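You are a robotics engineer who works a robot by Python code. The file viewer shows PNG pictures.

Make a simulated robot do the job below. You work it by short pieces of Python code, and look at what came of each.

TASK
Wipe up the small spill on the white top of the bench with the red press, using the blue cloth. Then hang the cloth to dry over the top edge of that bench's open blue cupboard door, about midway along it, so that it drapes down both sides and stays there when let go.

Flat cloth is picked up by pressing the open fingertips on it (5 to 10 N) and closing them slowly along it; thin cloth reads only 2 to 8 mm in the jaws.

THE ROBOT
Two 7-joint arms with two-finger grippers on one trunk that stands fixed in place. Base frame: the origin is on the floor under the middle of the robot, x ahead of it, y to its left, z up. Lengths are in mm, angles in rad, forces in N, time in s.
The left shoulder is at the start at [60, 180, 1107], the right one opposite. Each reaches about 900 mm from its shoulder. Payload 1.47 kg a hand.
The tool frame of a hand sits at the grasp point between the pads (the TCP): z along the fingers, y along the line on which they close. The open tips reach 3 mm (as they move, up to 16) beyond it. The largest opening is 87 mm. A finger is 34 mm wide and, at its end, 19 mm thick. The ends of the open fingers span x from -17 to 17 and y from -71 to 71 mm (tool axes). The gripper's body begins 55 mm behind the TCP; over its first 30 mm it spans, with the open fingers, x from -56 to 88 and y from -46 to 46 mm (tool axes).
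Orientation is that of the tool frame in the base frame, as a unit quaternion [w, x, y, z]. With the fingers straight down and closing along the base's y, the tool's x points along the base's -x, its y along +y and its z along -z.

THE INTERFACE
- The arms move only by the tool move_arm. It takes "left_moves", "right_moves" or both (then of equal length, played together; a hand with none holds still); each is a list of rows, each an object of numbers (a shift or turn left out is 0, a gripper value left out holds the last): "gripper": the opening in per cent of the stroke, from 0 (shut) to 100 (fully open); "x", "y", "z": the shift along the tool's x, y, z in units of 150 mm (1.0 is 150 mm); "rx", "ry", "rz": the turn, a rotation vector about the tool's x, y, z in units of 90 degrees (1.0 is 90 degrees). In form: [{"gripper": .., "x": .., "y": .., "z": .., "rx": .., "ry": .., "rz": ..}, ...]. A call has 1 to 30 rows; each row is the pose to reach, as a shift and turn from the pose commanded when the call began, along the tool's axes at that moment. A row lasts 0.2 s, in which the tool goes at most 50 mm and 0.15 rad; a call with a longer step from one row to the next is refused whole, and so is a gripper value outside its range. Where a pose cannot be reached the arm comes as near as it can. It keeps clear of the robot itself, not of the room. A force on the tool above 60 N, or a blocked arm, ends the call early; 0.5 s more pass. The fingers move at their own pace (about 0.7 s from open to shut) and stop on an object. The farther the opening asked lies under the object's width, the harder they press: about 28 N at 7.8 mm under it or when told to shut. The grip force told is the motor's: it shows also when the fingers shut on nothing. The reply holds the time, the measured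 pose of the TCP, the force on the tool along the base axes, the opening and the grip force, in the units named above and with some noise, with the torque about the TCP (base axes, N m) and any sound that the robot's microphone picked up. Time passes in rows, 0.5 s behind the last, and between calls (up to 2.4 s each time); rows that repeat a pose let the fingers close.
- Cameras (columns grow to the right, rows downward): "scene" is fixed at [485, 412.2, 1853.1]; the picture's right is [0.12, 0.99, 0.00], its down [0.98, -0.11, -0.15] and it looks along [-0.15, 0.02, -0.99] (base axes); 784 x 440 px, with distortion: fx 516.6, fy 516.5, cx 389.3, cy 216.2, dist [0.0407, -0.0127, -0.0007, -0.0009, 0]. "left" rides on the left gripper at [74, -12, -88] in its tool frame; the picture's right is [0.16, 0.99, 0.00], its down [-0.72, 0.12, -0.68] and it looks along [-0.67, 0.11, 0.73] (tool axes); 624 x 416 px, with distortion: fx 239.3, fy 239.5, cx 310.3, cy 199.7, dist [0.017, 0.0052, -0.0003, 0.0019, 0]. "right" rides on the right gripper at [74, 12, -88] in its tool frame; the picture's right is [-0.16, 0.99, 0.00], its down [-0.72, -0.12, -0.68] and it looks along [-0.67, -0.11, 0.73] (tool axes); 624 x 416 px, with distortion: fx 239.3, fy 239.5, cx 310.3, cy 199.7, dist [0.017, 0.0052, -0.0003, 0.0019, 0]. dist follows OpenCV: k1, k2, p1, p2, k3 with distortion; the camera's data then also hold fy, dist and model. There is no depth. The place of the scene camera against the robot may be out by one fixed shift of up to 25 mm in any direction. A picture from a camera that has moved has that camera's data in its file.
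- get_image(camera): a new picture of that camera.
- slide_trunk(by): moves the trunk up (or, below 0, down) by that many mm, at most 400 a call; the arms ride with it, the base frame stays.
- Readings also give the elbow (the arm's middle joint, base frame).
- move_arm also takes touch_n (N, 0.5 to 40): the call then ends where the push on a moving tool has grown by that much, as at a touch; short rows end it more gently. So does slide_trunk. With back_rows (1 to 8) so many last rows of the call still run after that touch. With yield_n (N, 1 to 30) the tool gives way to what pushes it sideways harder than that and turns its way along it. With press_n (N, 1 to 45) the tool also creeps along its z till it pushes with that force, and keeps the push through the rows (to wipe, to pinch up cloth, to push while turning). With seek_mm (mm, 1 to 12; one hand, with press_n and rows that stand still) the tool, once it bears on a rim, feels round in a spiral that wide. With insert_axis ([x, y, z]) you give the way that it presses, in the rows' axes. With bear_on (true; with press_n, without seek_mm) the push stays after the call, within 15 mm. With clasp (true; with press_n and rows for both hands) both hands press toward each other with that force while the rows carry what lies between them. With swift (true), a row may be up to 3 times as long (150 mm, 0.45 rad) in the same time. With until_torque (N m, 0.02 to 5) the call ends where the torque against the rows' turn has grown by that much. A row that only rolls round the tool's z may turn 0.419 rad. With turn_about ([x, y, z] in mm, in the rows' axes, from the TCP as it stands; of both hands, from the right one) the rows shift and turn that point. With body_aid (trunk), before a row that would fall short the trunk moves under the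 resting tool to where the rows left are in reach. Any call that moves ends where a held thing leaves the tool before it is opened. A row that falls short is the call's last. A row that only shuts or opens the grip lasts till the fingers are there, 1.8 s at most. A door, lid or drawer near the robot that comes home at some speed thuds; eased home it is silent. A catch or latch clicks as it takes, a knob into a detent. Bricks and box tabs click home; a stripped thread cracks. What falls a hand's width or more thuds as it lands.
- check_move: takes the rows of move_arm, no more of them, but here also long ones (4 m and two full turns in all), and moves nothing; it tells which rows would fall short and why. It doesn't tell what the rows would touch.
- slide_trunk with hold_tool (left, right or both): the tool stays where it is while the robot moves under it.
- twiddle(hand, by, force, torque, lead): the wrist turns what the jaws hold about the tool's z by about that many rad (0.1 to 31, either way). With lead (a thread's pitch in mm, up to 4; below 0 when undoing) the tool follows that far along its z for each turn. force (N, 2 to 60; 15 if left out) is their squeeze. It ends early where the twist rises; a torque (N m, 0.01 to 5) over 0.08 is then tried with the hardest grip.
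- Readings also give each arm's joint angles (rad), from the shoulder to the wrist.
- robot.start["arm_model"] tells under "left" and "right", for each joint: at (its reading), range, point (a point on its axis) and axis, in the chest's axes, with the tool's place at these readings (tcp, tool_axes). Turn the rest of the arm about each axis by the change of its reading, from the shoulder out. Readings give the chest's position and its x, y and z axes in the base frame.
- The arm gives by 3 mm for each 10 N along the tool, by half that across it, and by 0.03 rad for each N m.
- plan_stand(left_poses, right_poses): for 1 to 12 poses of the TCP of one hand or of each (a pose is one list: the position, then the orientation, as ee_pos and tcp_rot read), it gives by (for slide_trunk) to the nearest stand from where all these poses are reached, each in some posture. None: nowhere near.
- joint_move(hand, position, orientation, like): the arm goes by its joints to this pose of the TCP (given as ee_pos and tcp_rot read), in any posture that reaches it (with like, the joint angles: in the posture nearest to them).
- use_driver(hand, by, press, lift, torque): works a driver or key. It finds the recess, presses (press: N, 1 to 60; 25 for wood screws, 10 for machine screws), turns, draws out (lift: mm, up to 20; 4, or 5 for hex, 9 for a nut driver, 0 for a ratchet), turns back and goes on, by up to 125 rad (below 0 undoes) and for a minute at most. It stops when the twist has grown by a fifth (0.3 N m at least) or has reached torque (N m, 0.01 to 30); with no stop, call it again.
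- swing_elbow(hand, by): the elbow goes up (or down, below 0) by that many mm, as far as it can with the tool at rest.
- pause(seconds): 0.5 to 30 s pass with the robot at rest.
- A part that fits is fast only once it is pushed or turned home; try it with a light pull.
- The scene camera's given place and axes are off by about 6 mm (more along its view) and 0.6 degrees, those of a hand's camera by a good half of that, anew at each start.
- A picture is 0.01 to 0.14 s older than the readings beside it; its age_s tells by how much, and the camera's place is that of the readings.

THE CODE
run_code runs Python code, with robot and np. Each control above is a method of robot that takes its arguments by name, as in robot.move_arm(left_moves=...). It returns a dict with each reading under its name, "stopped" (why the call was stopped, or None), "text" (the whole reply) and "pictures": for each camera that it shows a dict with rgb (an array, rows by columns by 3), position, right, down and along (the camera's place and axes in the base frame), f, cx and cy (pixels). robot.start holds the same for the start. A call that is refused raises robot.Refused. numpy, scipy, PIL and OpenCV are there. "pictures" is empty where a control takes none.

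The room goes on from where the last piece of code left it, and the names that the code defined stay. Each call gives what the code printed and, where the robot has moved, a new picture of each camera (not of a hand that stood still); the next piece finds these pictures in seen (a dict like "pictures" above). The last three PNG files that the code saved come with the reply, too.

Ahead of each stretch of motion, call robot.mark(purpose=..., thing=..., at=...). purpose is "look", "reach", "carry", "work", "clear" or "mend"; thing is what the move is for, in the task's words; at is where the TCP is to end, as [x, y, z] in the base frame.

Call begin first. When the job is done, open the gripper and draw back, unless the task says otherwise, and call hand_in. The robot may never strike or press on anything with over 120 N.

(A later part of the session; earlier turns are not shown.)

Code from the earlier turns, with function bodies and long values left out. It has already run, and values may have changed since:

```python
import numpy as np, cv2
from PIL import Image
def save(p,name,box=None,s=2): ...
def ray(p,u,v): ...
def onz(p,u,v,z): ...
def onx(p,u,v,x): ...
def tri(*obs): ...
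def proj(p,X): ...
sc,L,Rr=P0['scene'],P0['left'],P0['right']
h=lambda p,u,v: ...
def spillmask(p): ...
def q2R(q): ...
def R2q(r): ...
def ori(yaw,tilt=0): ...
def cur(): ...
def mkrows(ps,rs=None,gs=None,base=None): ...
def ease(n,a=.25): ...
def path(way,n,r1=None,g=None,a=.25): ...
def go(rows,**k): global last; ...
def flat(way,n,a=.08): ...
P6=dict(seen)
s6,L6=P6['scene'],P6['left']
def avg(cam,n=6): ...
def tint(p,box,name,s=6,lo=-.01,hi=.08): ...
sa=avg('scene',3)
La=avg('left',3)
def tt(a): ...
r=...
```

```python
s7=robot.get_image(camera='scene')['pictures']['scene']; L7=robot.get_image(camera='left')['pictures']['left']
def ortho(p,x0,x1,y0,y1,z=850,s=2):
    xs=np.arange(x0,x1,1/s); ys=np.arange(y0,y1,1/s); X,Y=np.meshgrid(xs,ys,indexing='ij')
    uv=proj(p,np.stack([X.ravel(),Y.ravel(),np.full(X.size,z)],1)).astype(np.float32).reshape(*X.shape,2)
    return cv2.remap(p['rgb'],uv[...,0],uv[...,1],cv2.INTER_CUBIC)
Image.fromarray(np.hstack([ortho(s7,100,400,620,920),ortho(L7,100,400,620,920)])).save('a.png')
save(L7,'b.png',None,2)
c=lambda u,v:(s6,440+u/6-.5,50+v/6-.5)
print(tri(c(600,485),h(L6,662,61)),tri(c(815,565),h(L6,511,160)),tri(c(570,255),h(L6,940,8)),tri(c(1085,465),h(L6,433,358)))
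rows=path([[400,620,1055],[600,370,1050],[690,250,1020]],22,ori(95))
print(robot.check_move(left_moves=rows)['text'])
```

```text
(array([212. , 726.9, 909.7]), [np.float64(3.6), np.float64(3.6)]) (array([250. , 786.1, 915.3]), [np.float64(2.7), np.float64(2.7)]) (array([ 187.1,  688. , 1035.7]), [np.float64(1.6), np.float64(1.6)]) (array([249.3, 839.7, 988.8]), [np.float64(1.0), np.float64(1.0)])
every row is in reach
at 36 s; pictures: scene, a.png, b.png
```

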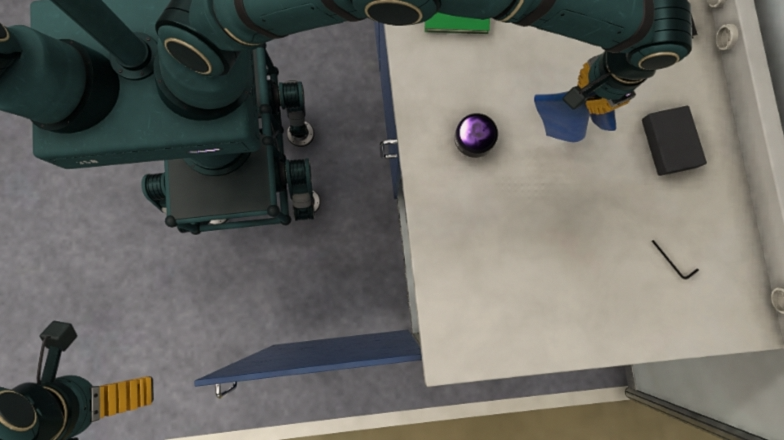

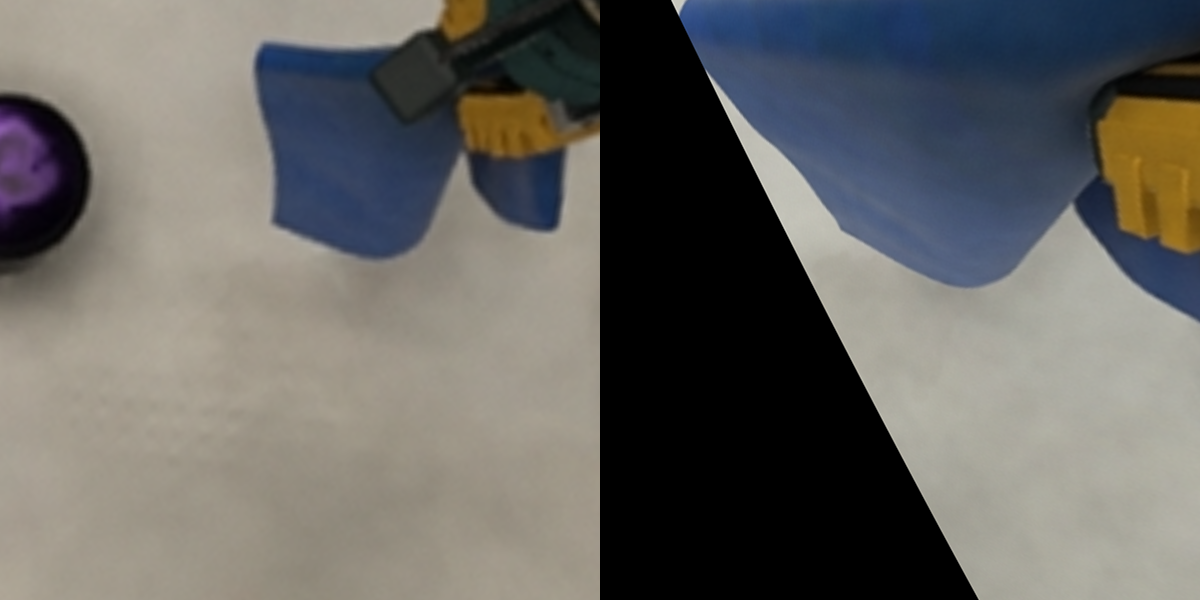

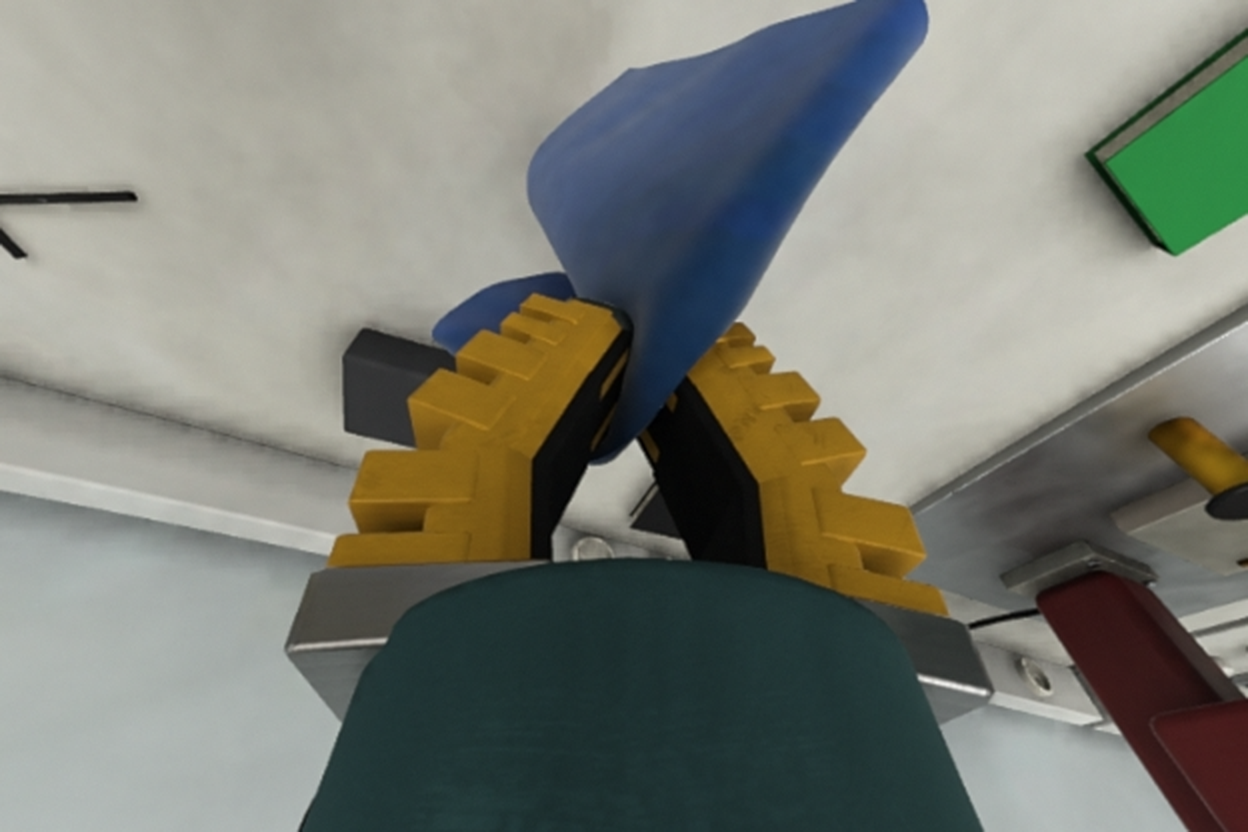

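```python
robot.mark(purpose='carry',thing='blue cloth',at=[690,245,950])
rows=path([[400,630,1052],[600,390,1048],[682,262,1015],[690,245,950]],26,ori(115),a=.2)
print(robot.check_move(left_moves=rows)['text'])
go(rows);
```

```text
every row is in reach
t: 41.9
left_ee_pos: [689.7, 243.7, 954.1]
left_tcp_rot: [-0.002, 0.842, -0.54, 0.003]
left_force: [-0.9, -0.1, 0.2]
left_ft_torque: [-0.01, -0.01, 0.03]
left_width: 0.0
left_grasp_force: 22.6
left_joint angles: [-0.091, 0.965, -0.326, 1.119, -0.094, 1.045, 1.953]
left_elbow: [379.2, 225.5, 1278.2]
left joints allow a turn about the tool's z of: [5.411, -1.396]
trunk travel left (down, up): [-107.0, 123.0]
chest position: [29.5, 1.0, 1106.9]
at 42 s; pictures: scene, left
```

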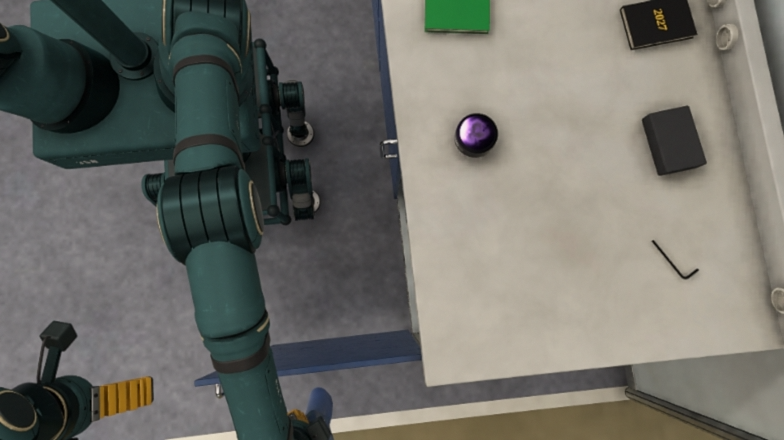

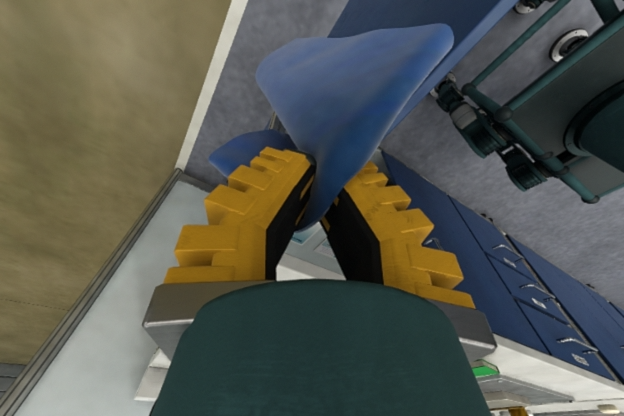

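```python
def look():
    return [robot.get_image(camera=c)['pictures'][c] for c in ('scene','left','right')]
s8,L8,R8=look()
save(s8,'a.png',(180,90,640,440),3)
save(L8,'b.png',None,2)
save(R8,'c.png',(300,0,624,220),4)
```

```text
at 45 s; pictures: a.png, b.png, c.png
```

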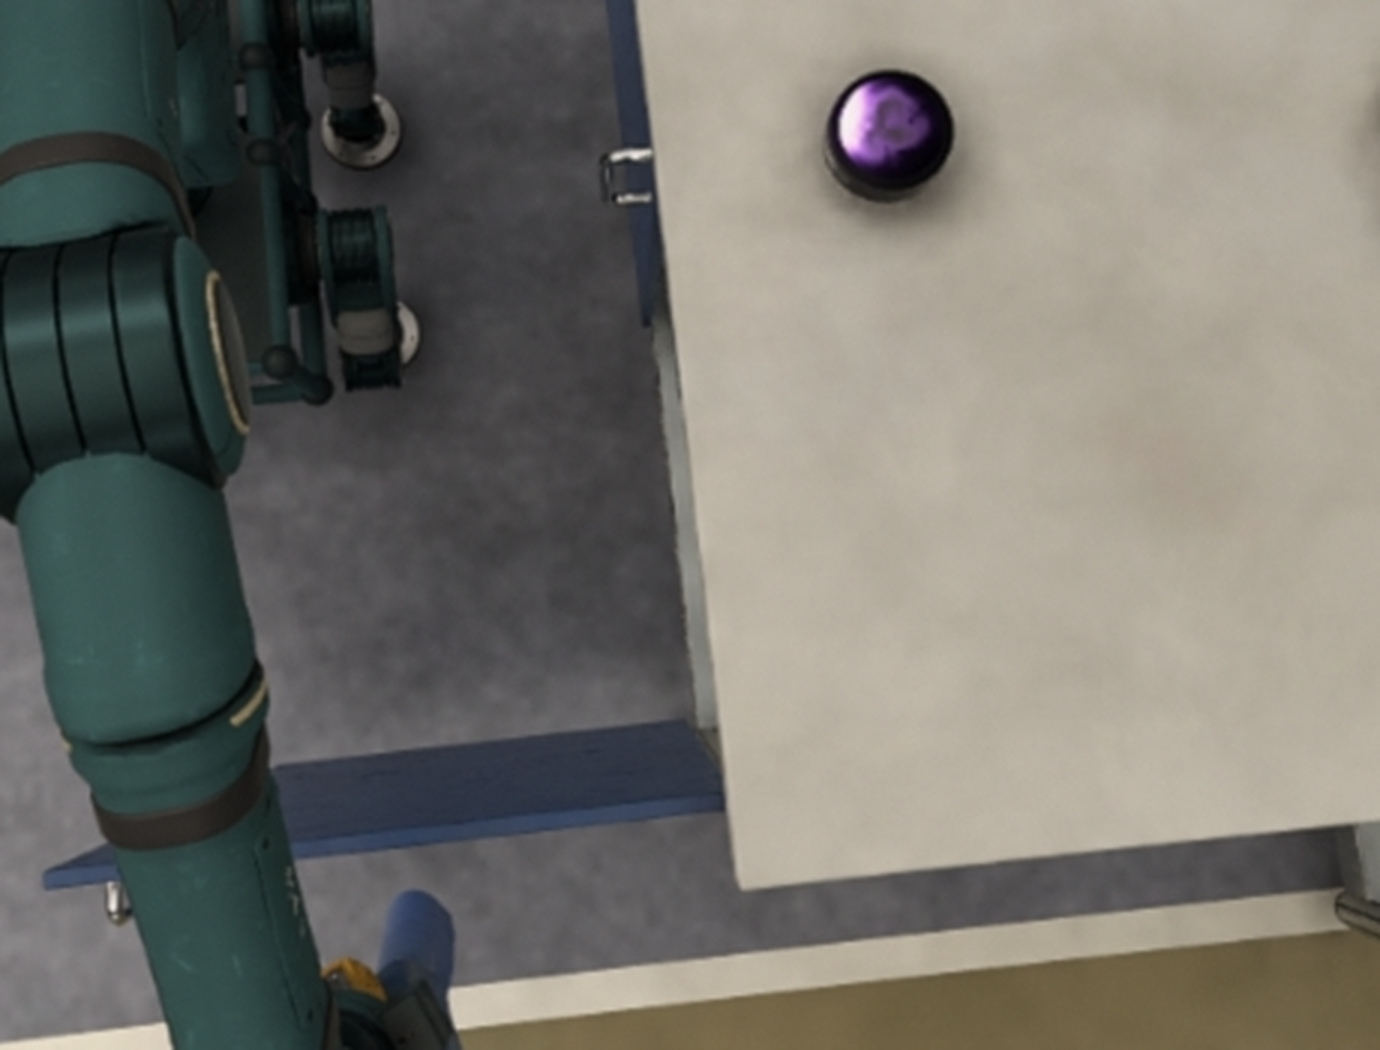

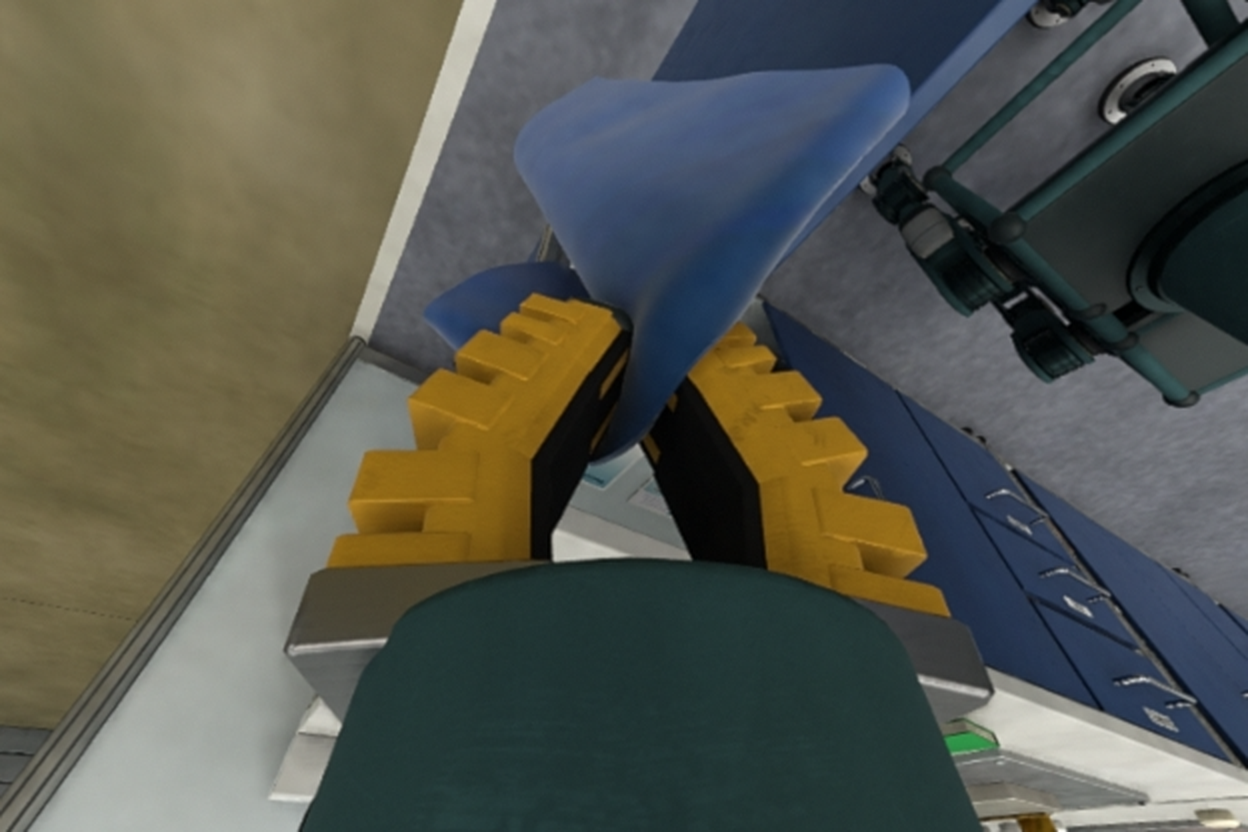

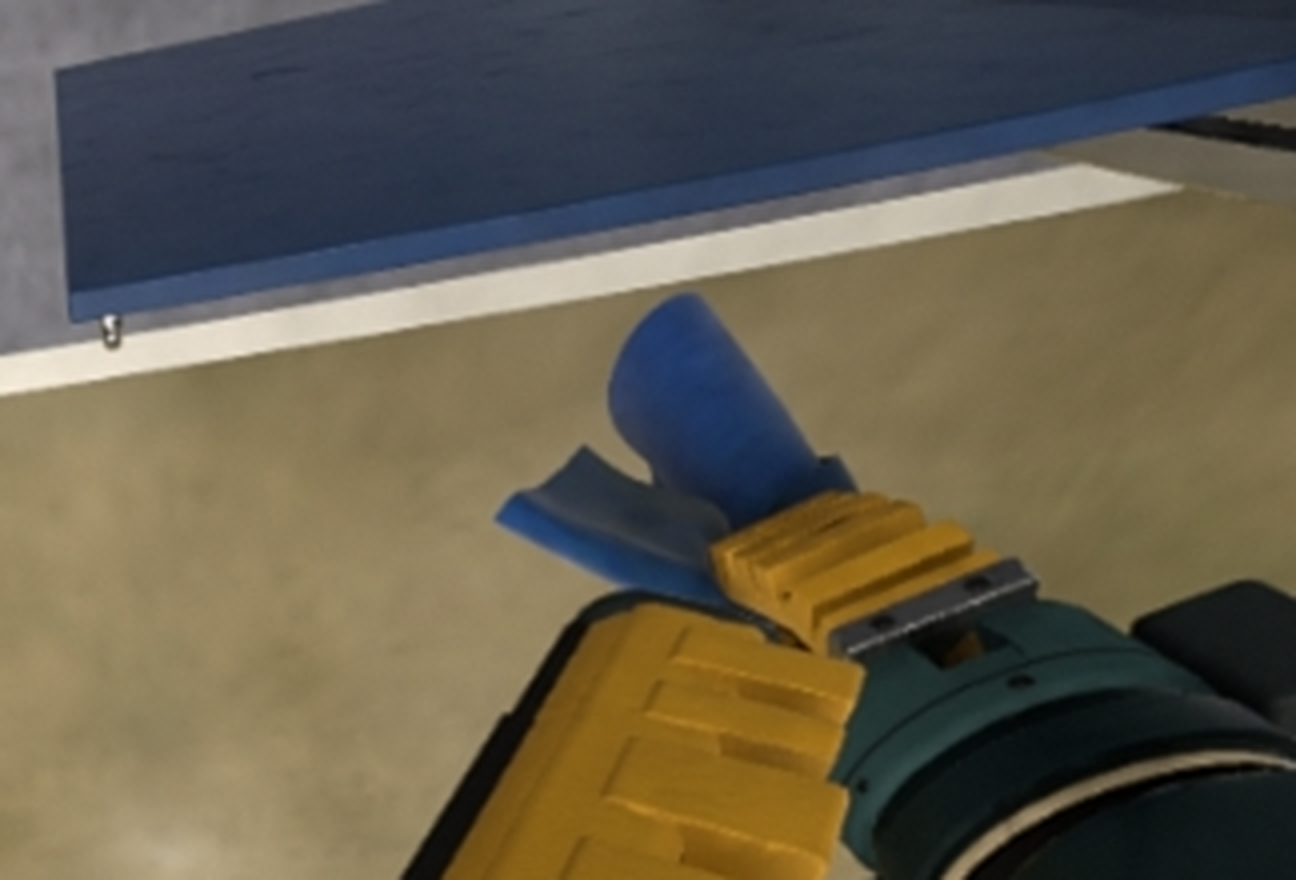

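```python
cs_=lambda u,v:(s8,180+u/3-.5,90+v/3-.5); cr=lambda u,v:(R8,300+u/4-.5,v/4-.5)
print('lobe',tri(cs_(410,892),cr(688,294)))
print('ridge end',tri(cr(497,518),h(L8,895,75)))
# door top edge as intersection of planes
def plane(p,a,b):
    o,d1=ray(p,*a);_,d2=ray(p,*b);n=np.cross(d1,d2);n/=np.linalg.norm(n);return n,n@o
def at_y(pls,y):
    A=np.array([[n[0],n[2]] for n,d in pls]);b=np.array([d-n[1]*y for n,d in pls]);x=np.linalg.lstsq(A,b,rcond=None)[0];return x.round(1),(A@x-b).round(1)
near=[plane(L8,(1035/2,2/2),(790/2,253/2)),plane(Rr,(300+86/5-.5,367/5-.5),(619.5,73/5-.5)),plane(L,(33/5-.5,120+174/5-.5),(1286/5-.5,120+327/5-.5))]
print(at_y(near,245),onz(*h(L8,1000,2),817),onz(*h(L8,1035,2),817))
for u,v in [(585,447),(830,458),(610,390),(725,515)]:
    print([onz(*cr(u,v),z).round() for z in (800,850,900,940)])
for u,v in [(425,315),(517,155),(597,78)]:
    print('L',[onz(*h(L8,u,v),z).round() for z in (790,820,850,900)])
```

```text
lobe (array([642.2, 254.3, 831.2]), [np.float64(0.3), np.float64(0.3)])
ridge end (array([673. , 164.9, 917.1]), [np.float64(1.0), np.float64(1.0)])
(array([605.1, 818.4]), array([ 1.1, -2.5,  1.9])) [613.28479611 120.68655577 817.        ] [603.09676519 114.30414104 817.        ]
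[array([712., 246., 800.]), array([686., 221., 850.]), array([661., 196., 900.]), array([641., 176., 940.])]
[array([735., 353., 800.]), array([707., 316., 850.]), array([679., 278., 900.]), array([657., 249., 940.])]
[array([687., 251., 800.]), array([665., 225., 850.]), array([643., 200., 900.]), array([625., 180., 940.])]
[array([756., 317., 800.]), array([726., 284., 850.]), array([696., 251., 900.]), array([671., 224., 940.])]
L [array([743., 384., 790.]), array([742., 360., 820.]), array([741., 336., 850.]), array([738., 296., 900.])]
L [array([736., 270., 790.]), array([735., 259., 820.]), array([735., 249., 850.]), array([734., 231., 900.])]
L [array([720., 222., 790.]), array([721., 217., 820.]), array([722., 212., 850.]), array([725., 204., 900.])]
at 45 s; pictures: none, as the robot has not moved
```

```python
robot.mark(purpose='carry',thing='blue cloth',at=[568,245,842])
rows=path([[678,245,895],[645,245,864],[605,245,852],[568,245,842]],18,ori(115),a=.25)
print(robot.check_move(left_moves=rows)['text'])
go(rows);
```

```text
every row is in reach
t: 48.8
left_ee_pos: [567.1, 244.0, 842.8]
left_tcp_rot: [0.0, 0.845, -0.535, -0.003]
left_force: [-0.4, -1.0, -0.4]
left_ft_torque: [-0.02, -0.03, -0.01]
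left_width: 0.0
left_grasp_force: 22.5
left_joint angles: [-0.093, 0.885, -0.358, 1.703, -0.143, 0.546, 1.998]
left_elbow: [365.9, 236.5, 1306.4]
left joints allow a turn about the tool's z of: [5.76, -1.92]
trunk travel left (down, up): [-107.0, 123.0]
chest position: [29.4, 1.1, 1107.0]
at 49 s; pictures: scene, left
```

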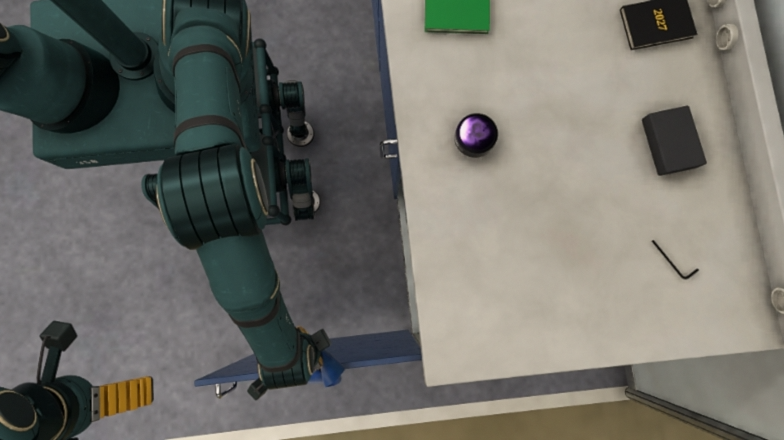

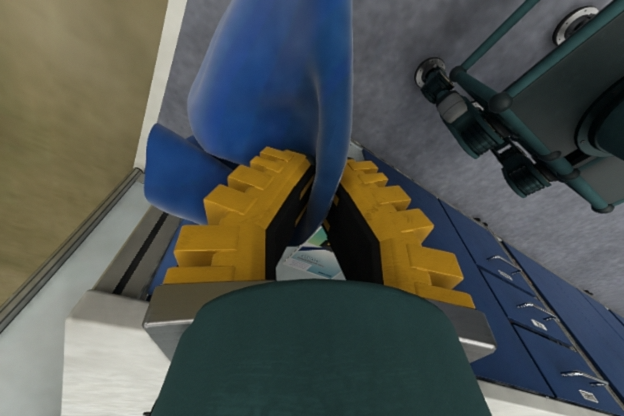

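```python
s9,L9,R9=look()
save(s9,'a.png',(190,280,430,440),5)
save(L9,'b.png',None,2)
save(R9,'c.png',(340,0,600,170),5)
```

```text
at 52 s; pictures: a.png, b.png, c.png
```

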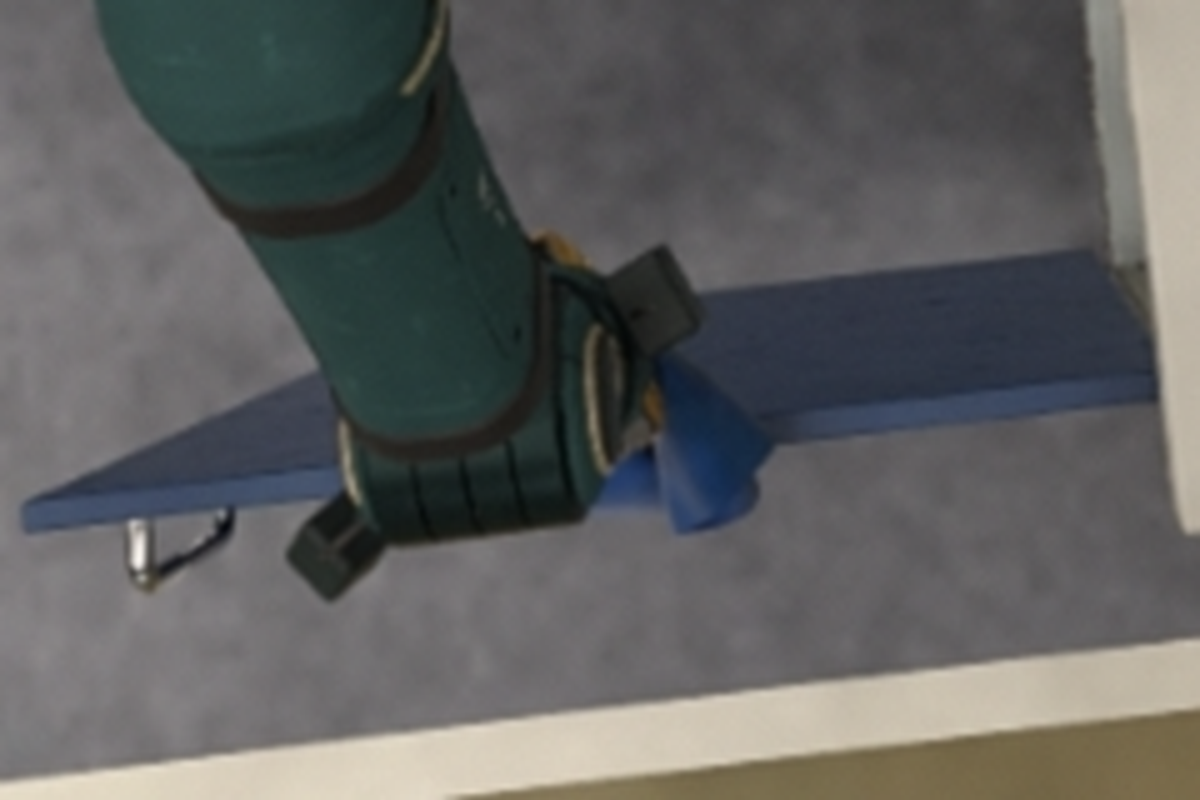

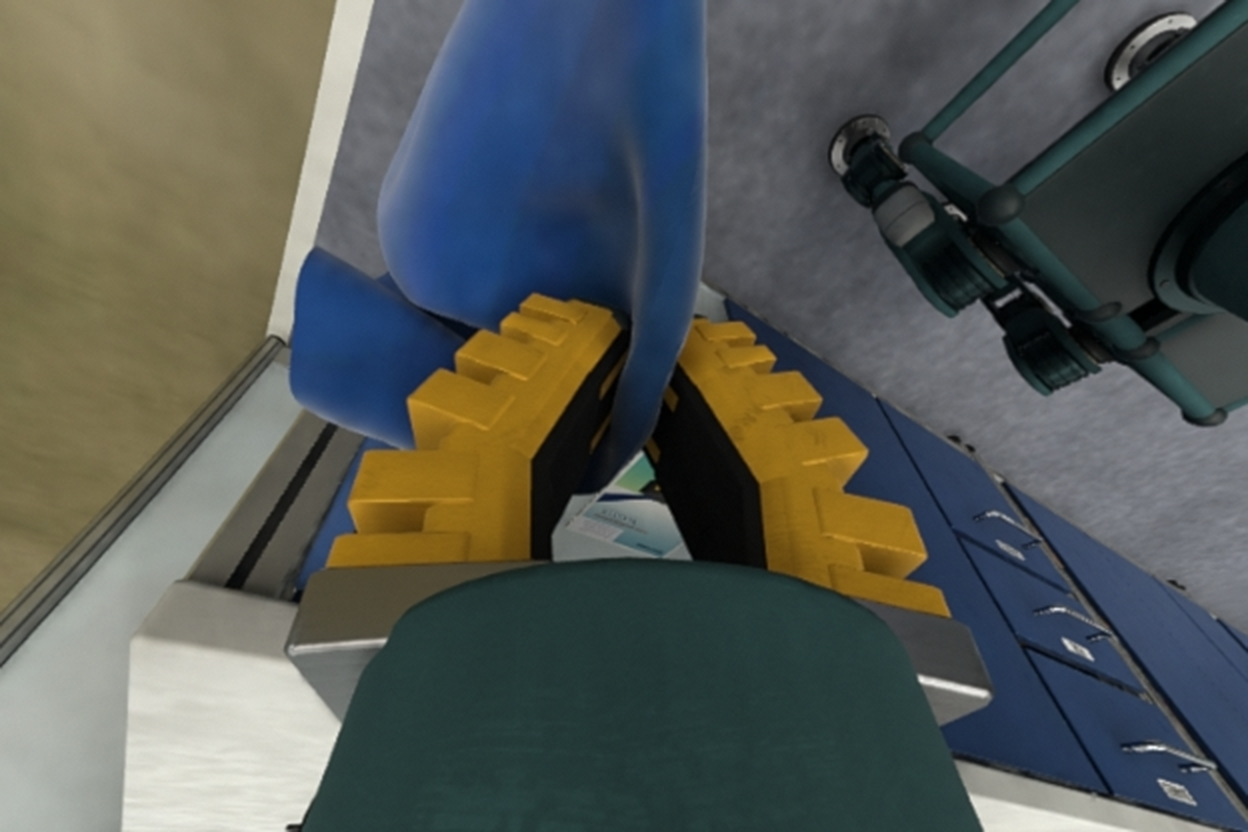

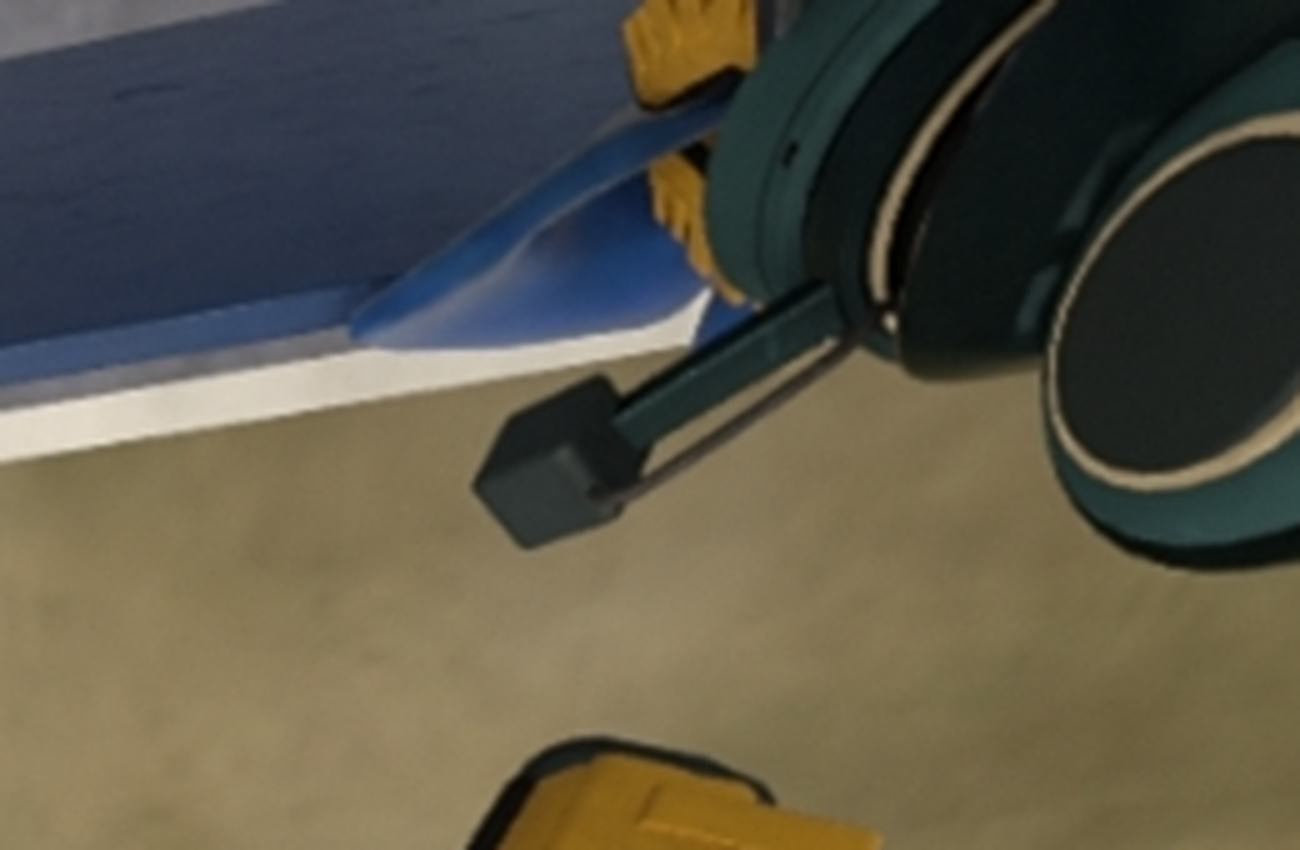

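```python
cs_=lambda u,v:(s9,190+u/5-.5,280+v/5-.5); cr=lambda u,v:(R9,340+u/5-.5,v/5-.5)
for a in [(680,533),(720,525),(758,495),(775,445),(595,510)]:
    for b in [(315,248),(295,300),(292,385),(340,425),(410,447),(380,215),(400,290)]:
        X,e=tri(cs_(*a),h(L9,*b))
        if e[0]<3: print(a,b,X,e[0])
print([onz(*cr(352,332),z).round() for z in (820,835,850)])
print(tri(cr(660,325),h(L9,380,215)))
def overlay(p,name,s=2,box=None):
    im=cv2.resize(p['rgb'],None,fx=s,fy=s,interpolation=cv2.INTER_CUBIC)
    for x,z,col in [(605,818,(255,0,0)),(617,818,(0,255,0))]:
        uv=(proj(p,[[x,y,z] for y in range(145,346,10)])+.5)*s
        for i,q in enumerate(uv): cv2.circle(im,(int(q[0]),int(q[1])),4 if i%5==0 else 2,col,-1)
    if box: im=im[box[1]*s:box[3]*s,box[0]*s:box[2]*s]
    Image.fromarray(im).save(name)
overlay(L9,'a.png')
```

```text
(680, 533) (315, 248) [643.9 270.3 817.7] 1.5
(680, 533) (295, 300) [640.6 272.8 835.2] 2.0
(720, 525) (315, 248) [647.  283.5 800.6] 0.1
(720, 525) (295, 300) [643.3 286.1 821. ] 0.5
(758, 495) (292, 385) [633.8 302.8 833.8] 1.2
(758, 495) (380, 215) [644.2 294.1 750.8] 0.4
(775, 445) (340, 425) [618.  311.2 834. ] 2.8
(775, 445) (400, 290) [624.5 305.1 772.2] 1.5
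(595, 510) (315, 248) [630.4 243.8 852. ] 2.3
(595, 510) (295, 300) [628.3 245.9 863.8] 1.9
(595, 510) (292, 385) [624.1 248.5 877.8] 0.3
(595, 510) (380, 215) [629.2 241.6 835.9] 1.2
[array([620., 167., 820.]), array([615., 162., 835.]), array([611., 157., 850.])]
(array([632. , 253.6, 821.1]), [np.float64(2.7), np.float64(2.7)])
at 52 s; pictures: a.png
```

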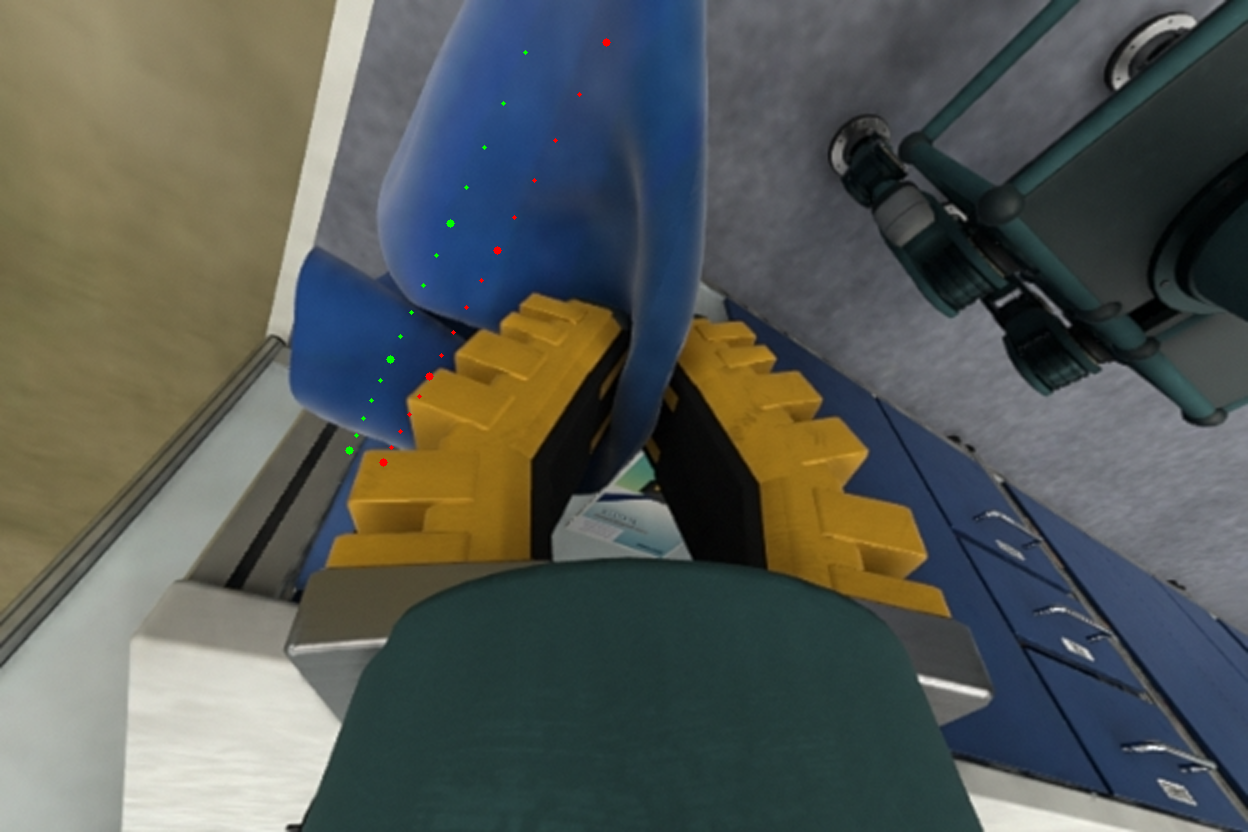

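```python
r1=ori(115,-40); tip=np.array([571,245,793.]); T=tip-15*r1.apply([0,0,1]); print(T)
robot.mark(purpose='carry',thing='blue cloth',at=[float(x) for x in T])
rows=path([[560,245,824],T],11,r1,a=.3)
print(robot.check_move(left_moves=rows)['text'])
go(rows);
```

```text
[561.35818585 245.         804.49066665]
every row is in reach
t: 54.3
left_ee_pos: [561.1, 244.8, 803.9]
left_tcp_rot: [-0.182, 0.793, -0.504, 0.289]
left_force: [0.7, -0.5, -0.2]
left_ft_torque: [0.01, -0.05, 0.03]
left_width: 0.0
left_grasp_force: 21.9
left_joint angles: [-0.045, 0.937, -0.393, 2.1, -0.168, -0.618, 1.983]
left_elbow: [373.4, 240.5, 1284.2]
left joints allow a turn about the tool's z of: [6.283, -3.491]
trunk travel left (down, up): [-107.0, 123.0]
chest position: [29.4, 0.9, 1106.7]
at 54 s; pictures: scene, left
```

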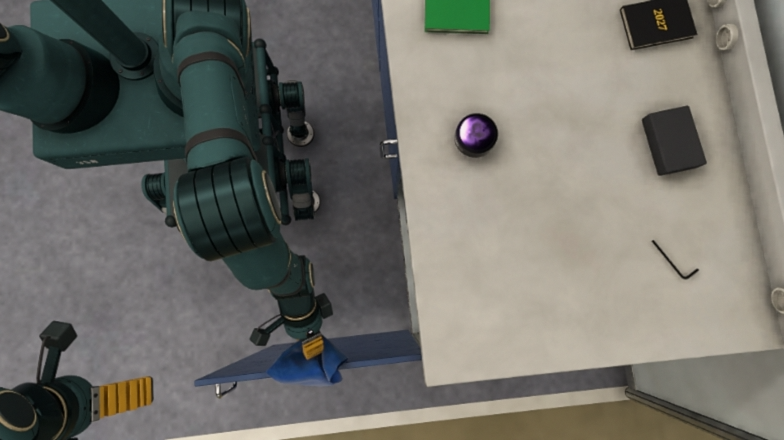

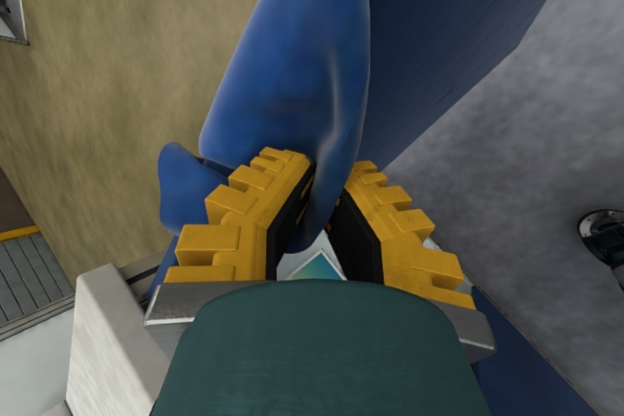

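```python
s10,L10,R10=look()
save(s10,'a.png',(190,280,430,440),5)
overlay(L10,'b.png')
save(R10,'c.png',(340,0,600,170),5)
```

```text
at 57 s; pictures: a.png, b.png, c.png
```

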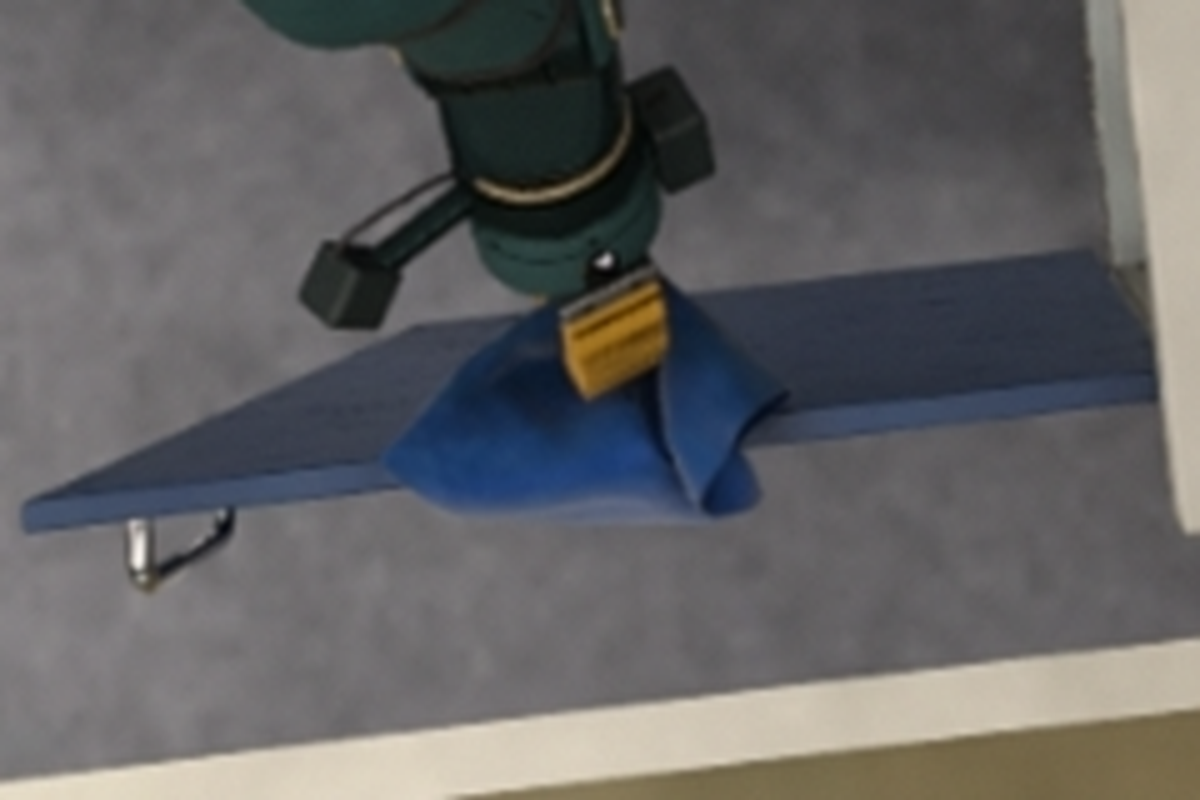

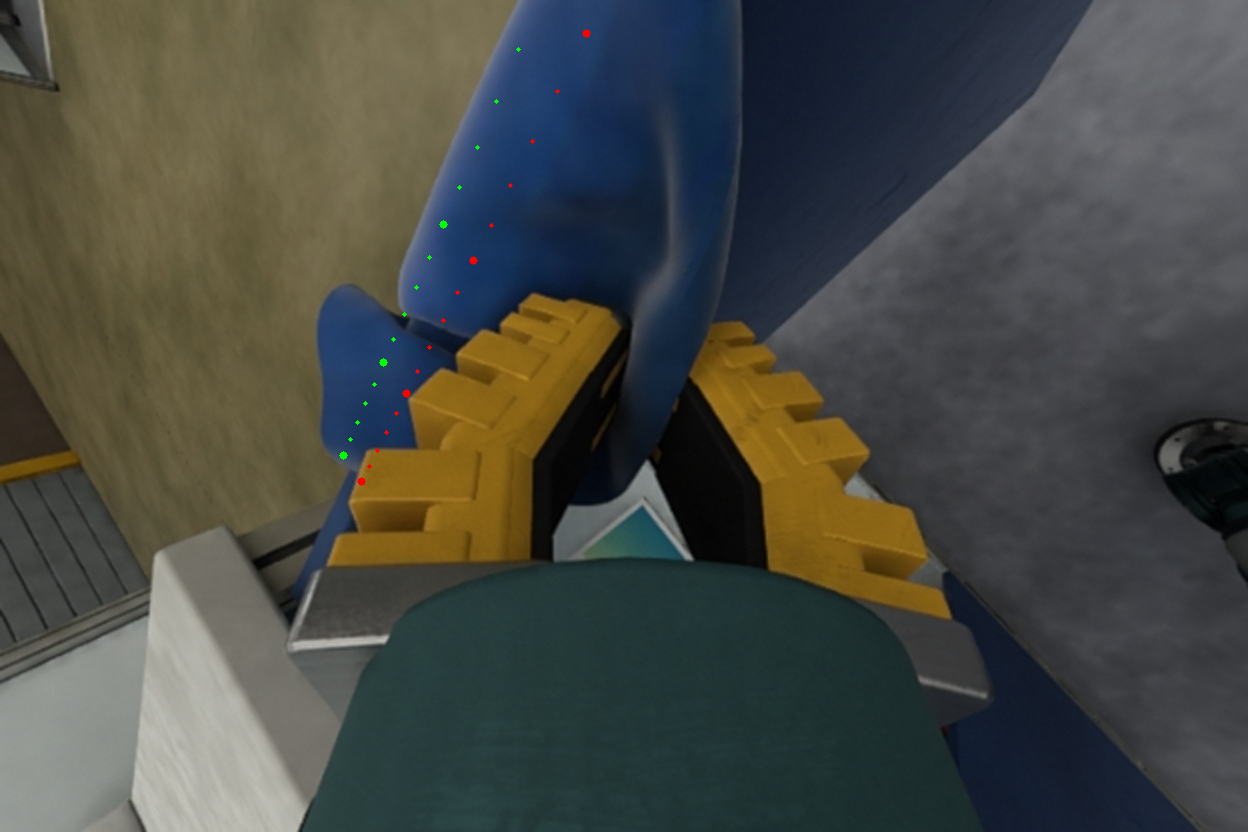

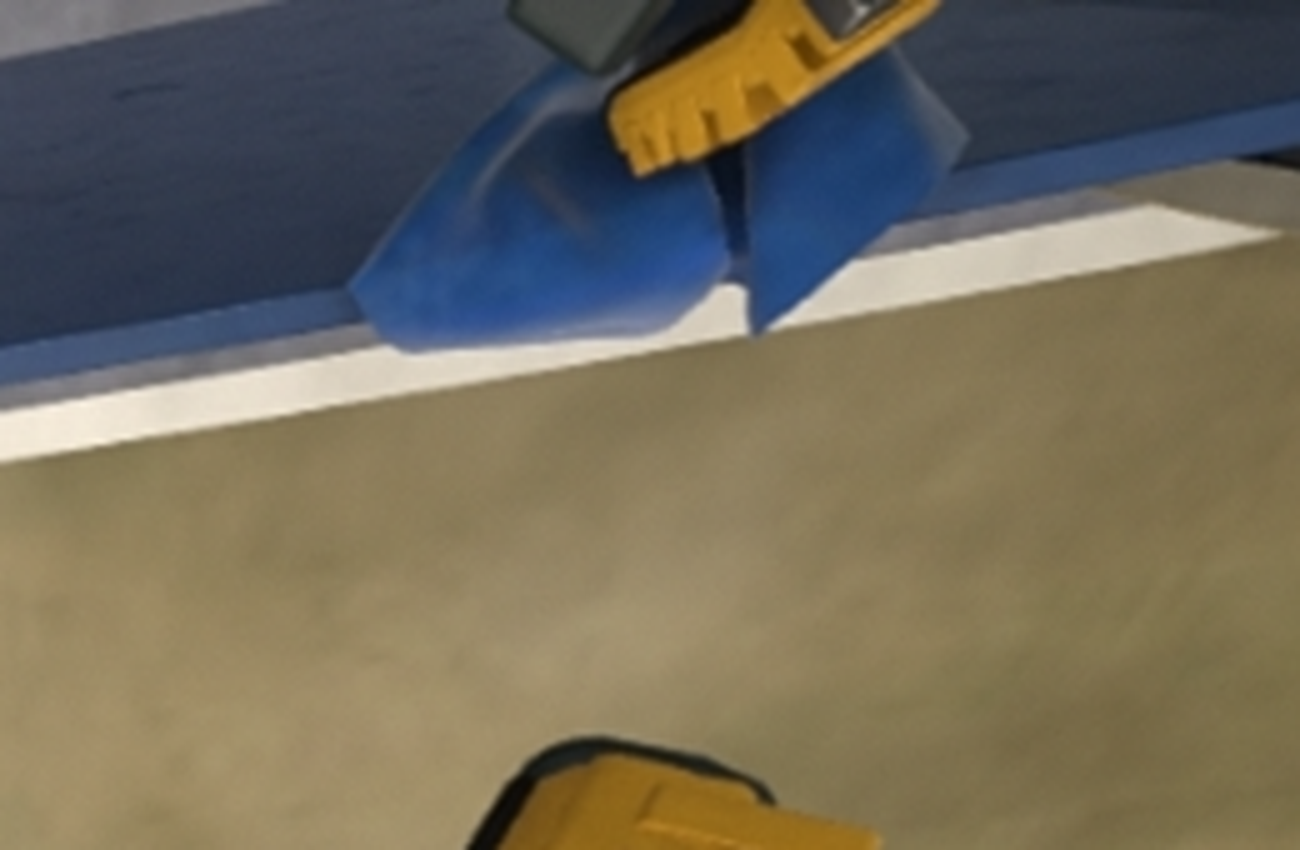

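```python
p0,r0=cur()
robot.mark(purpose='clear',thing='blue cloth',at=[float(p0[0]-9),float(p0[1]),float(p0[2]-3)])
ps=[p0+np.array([-9,0,-3])*k for k in (0,.1,.3,.55,.8,1)]
go(mkrows(ps,None,[14,21,28,36,43,50]));
```

```text
t: 59.5
left_ee_pos: [553.1, 244.8, 800.2]
left_tcp_rot: [-0.183, 0.793, -0.505, 0.288]
left_force: [0.2, 0.7, -0.1]
left_ft_torque: [0.02, 0.02, 0.0]
left_width: 45.6
left_grasp_force: 4.4
left_joint angles: [-0.04, 0.942, -0.391, 2.122, -0.164, -0.646, 1.977]
left_elbow: [378.7, 245.7, 1280.0]
left joints allow a turn about the tool's z of: [6.283, -3.491]
trunk travel left (down, up): [-107.0, 123.0]
chest position: [29.4, 1.0, 1106.7]
at 60 s; pictures: scene, left
```

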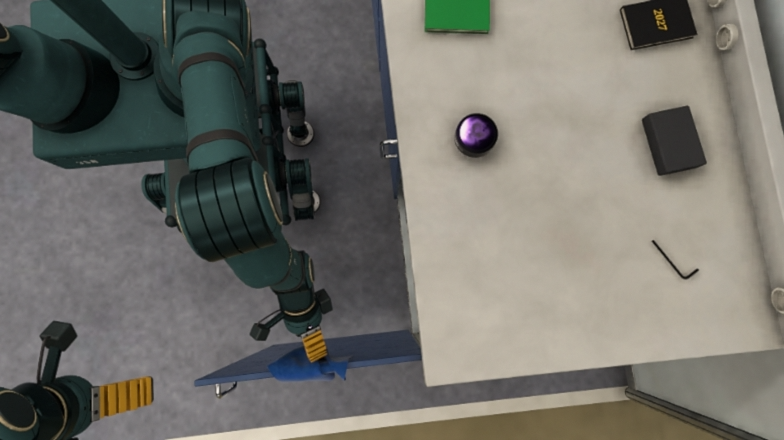

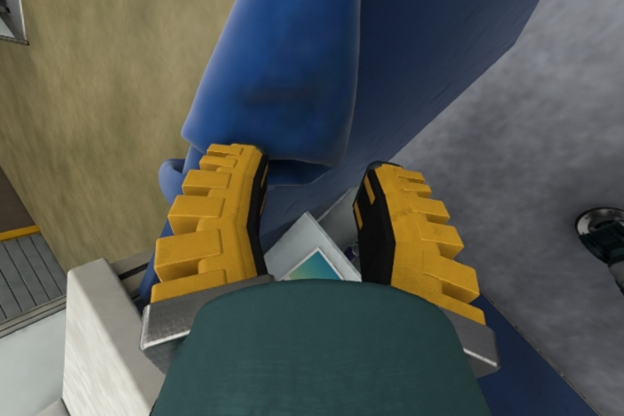

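```python
s11,L11,R11=look()
save(s11,'a.png',(190,280,430,440),5)
overlay(L11,'b.png')
save(R11,'c.png',(340,0,600,170),5)
```

```text
at 60 s; pictures: a.png, b.png, c.png
```

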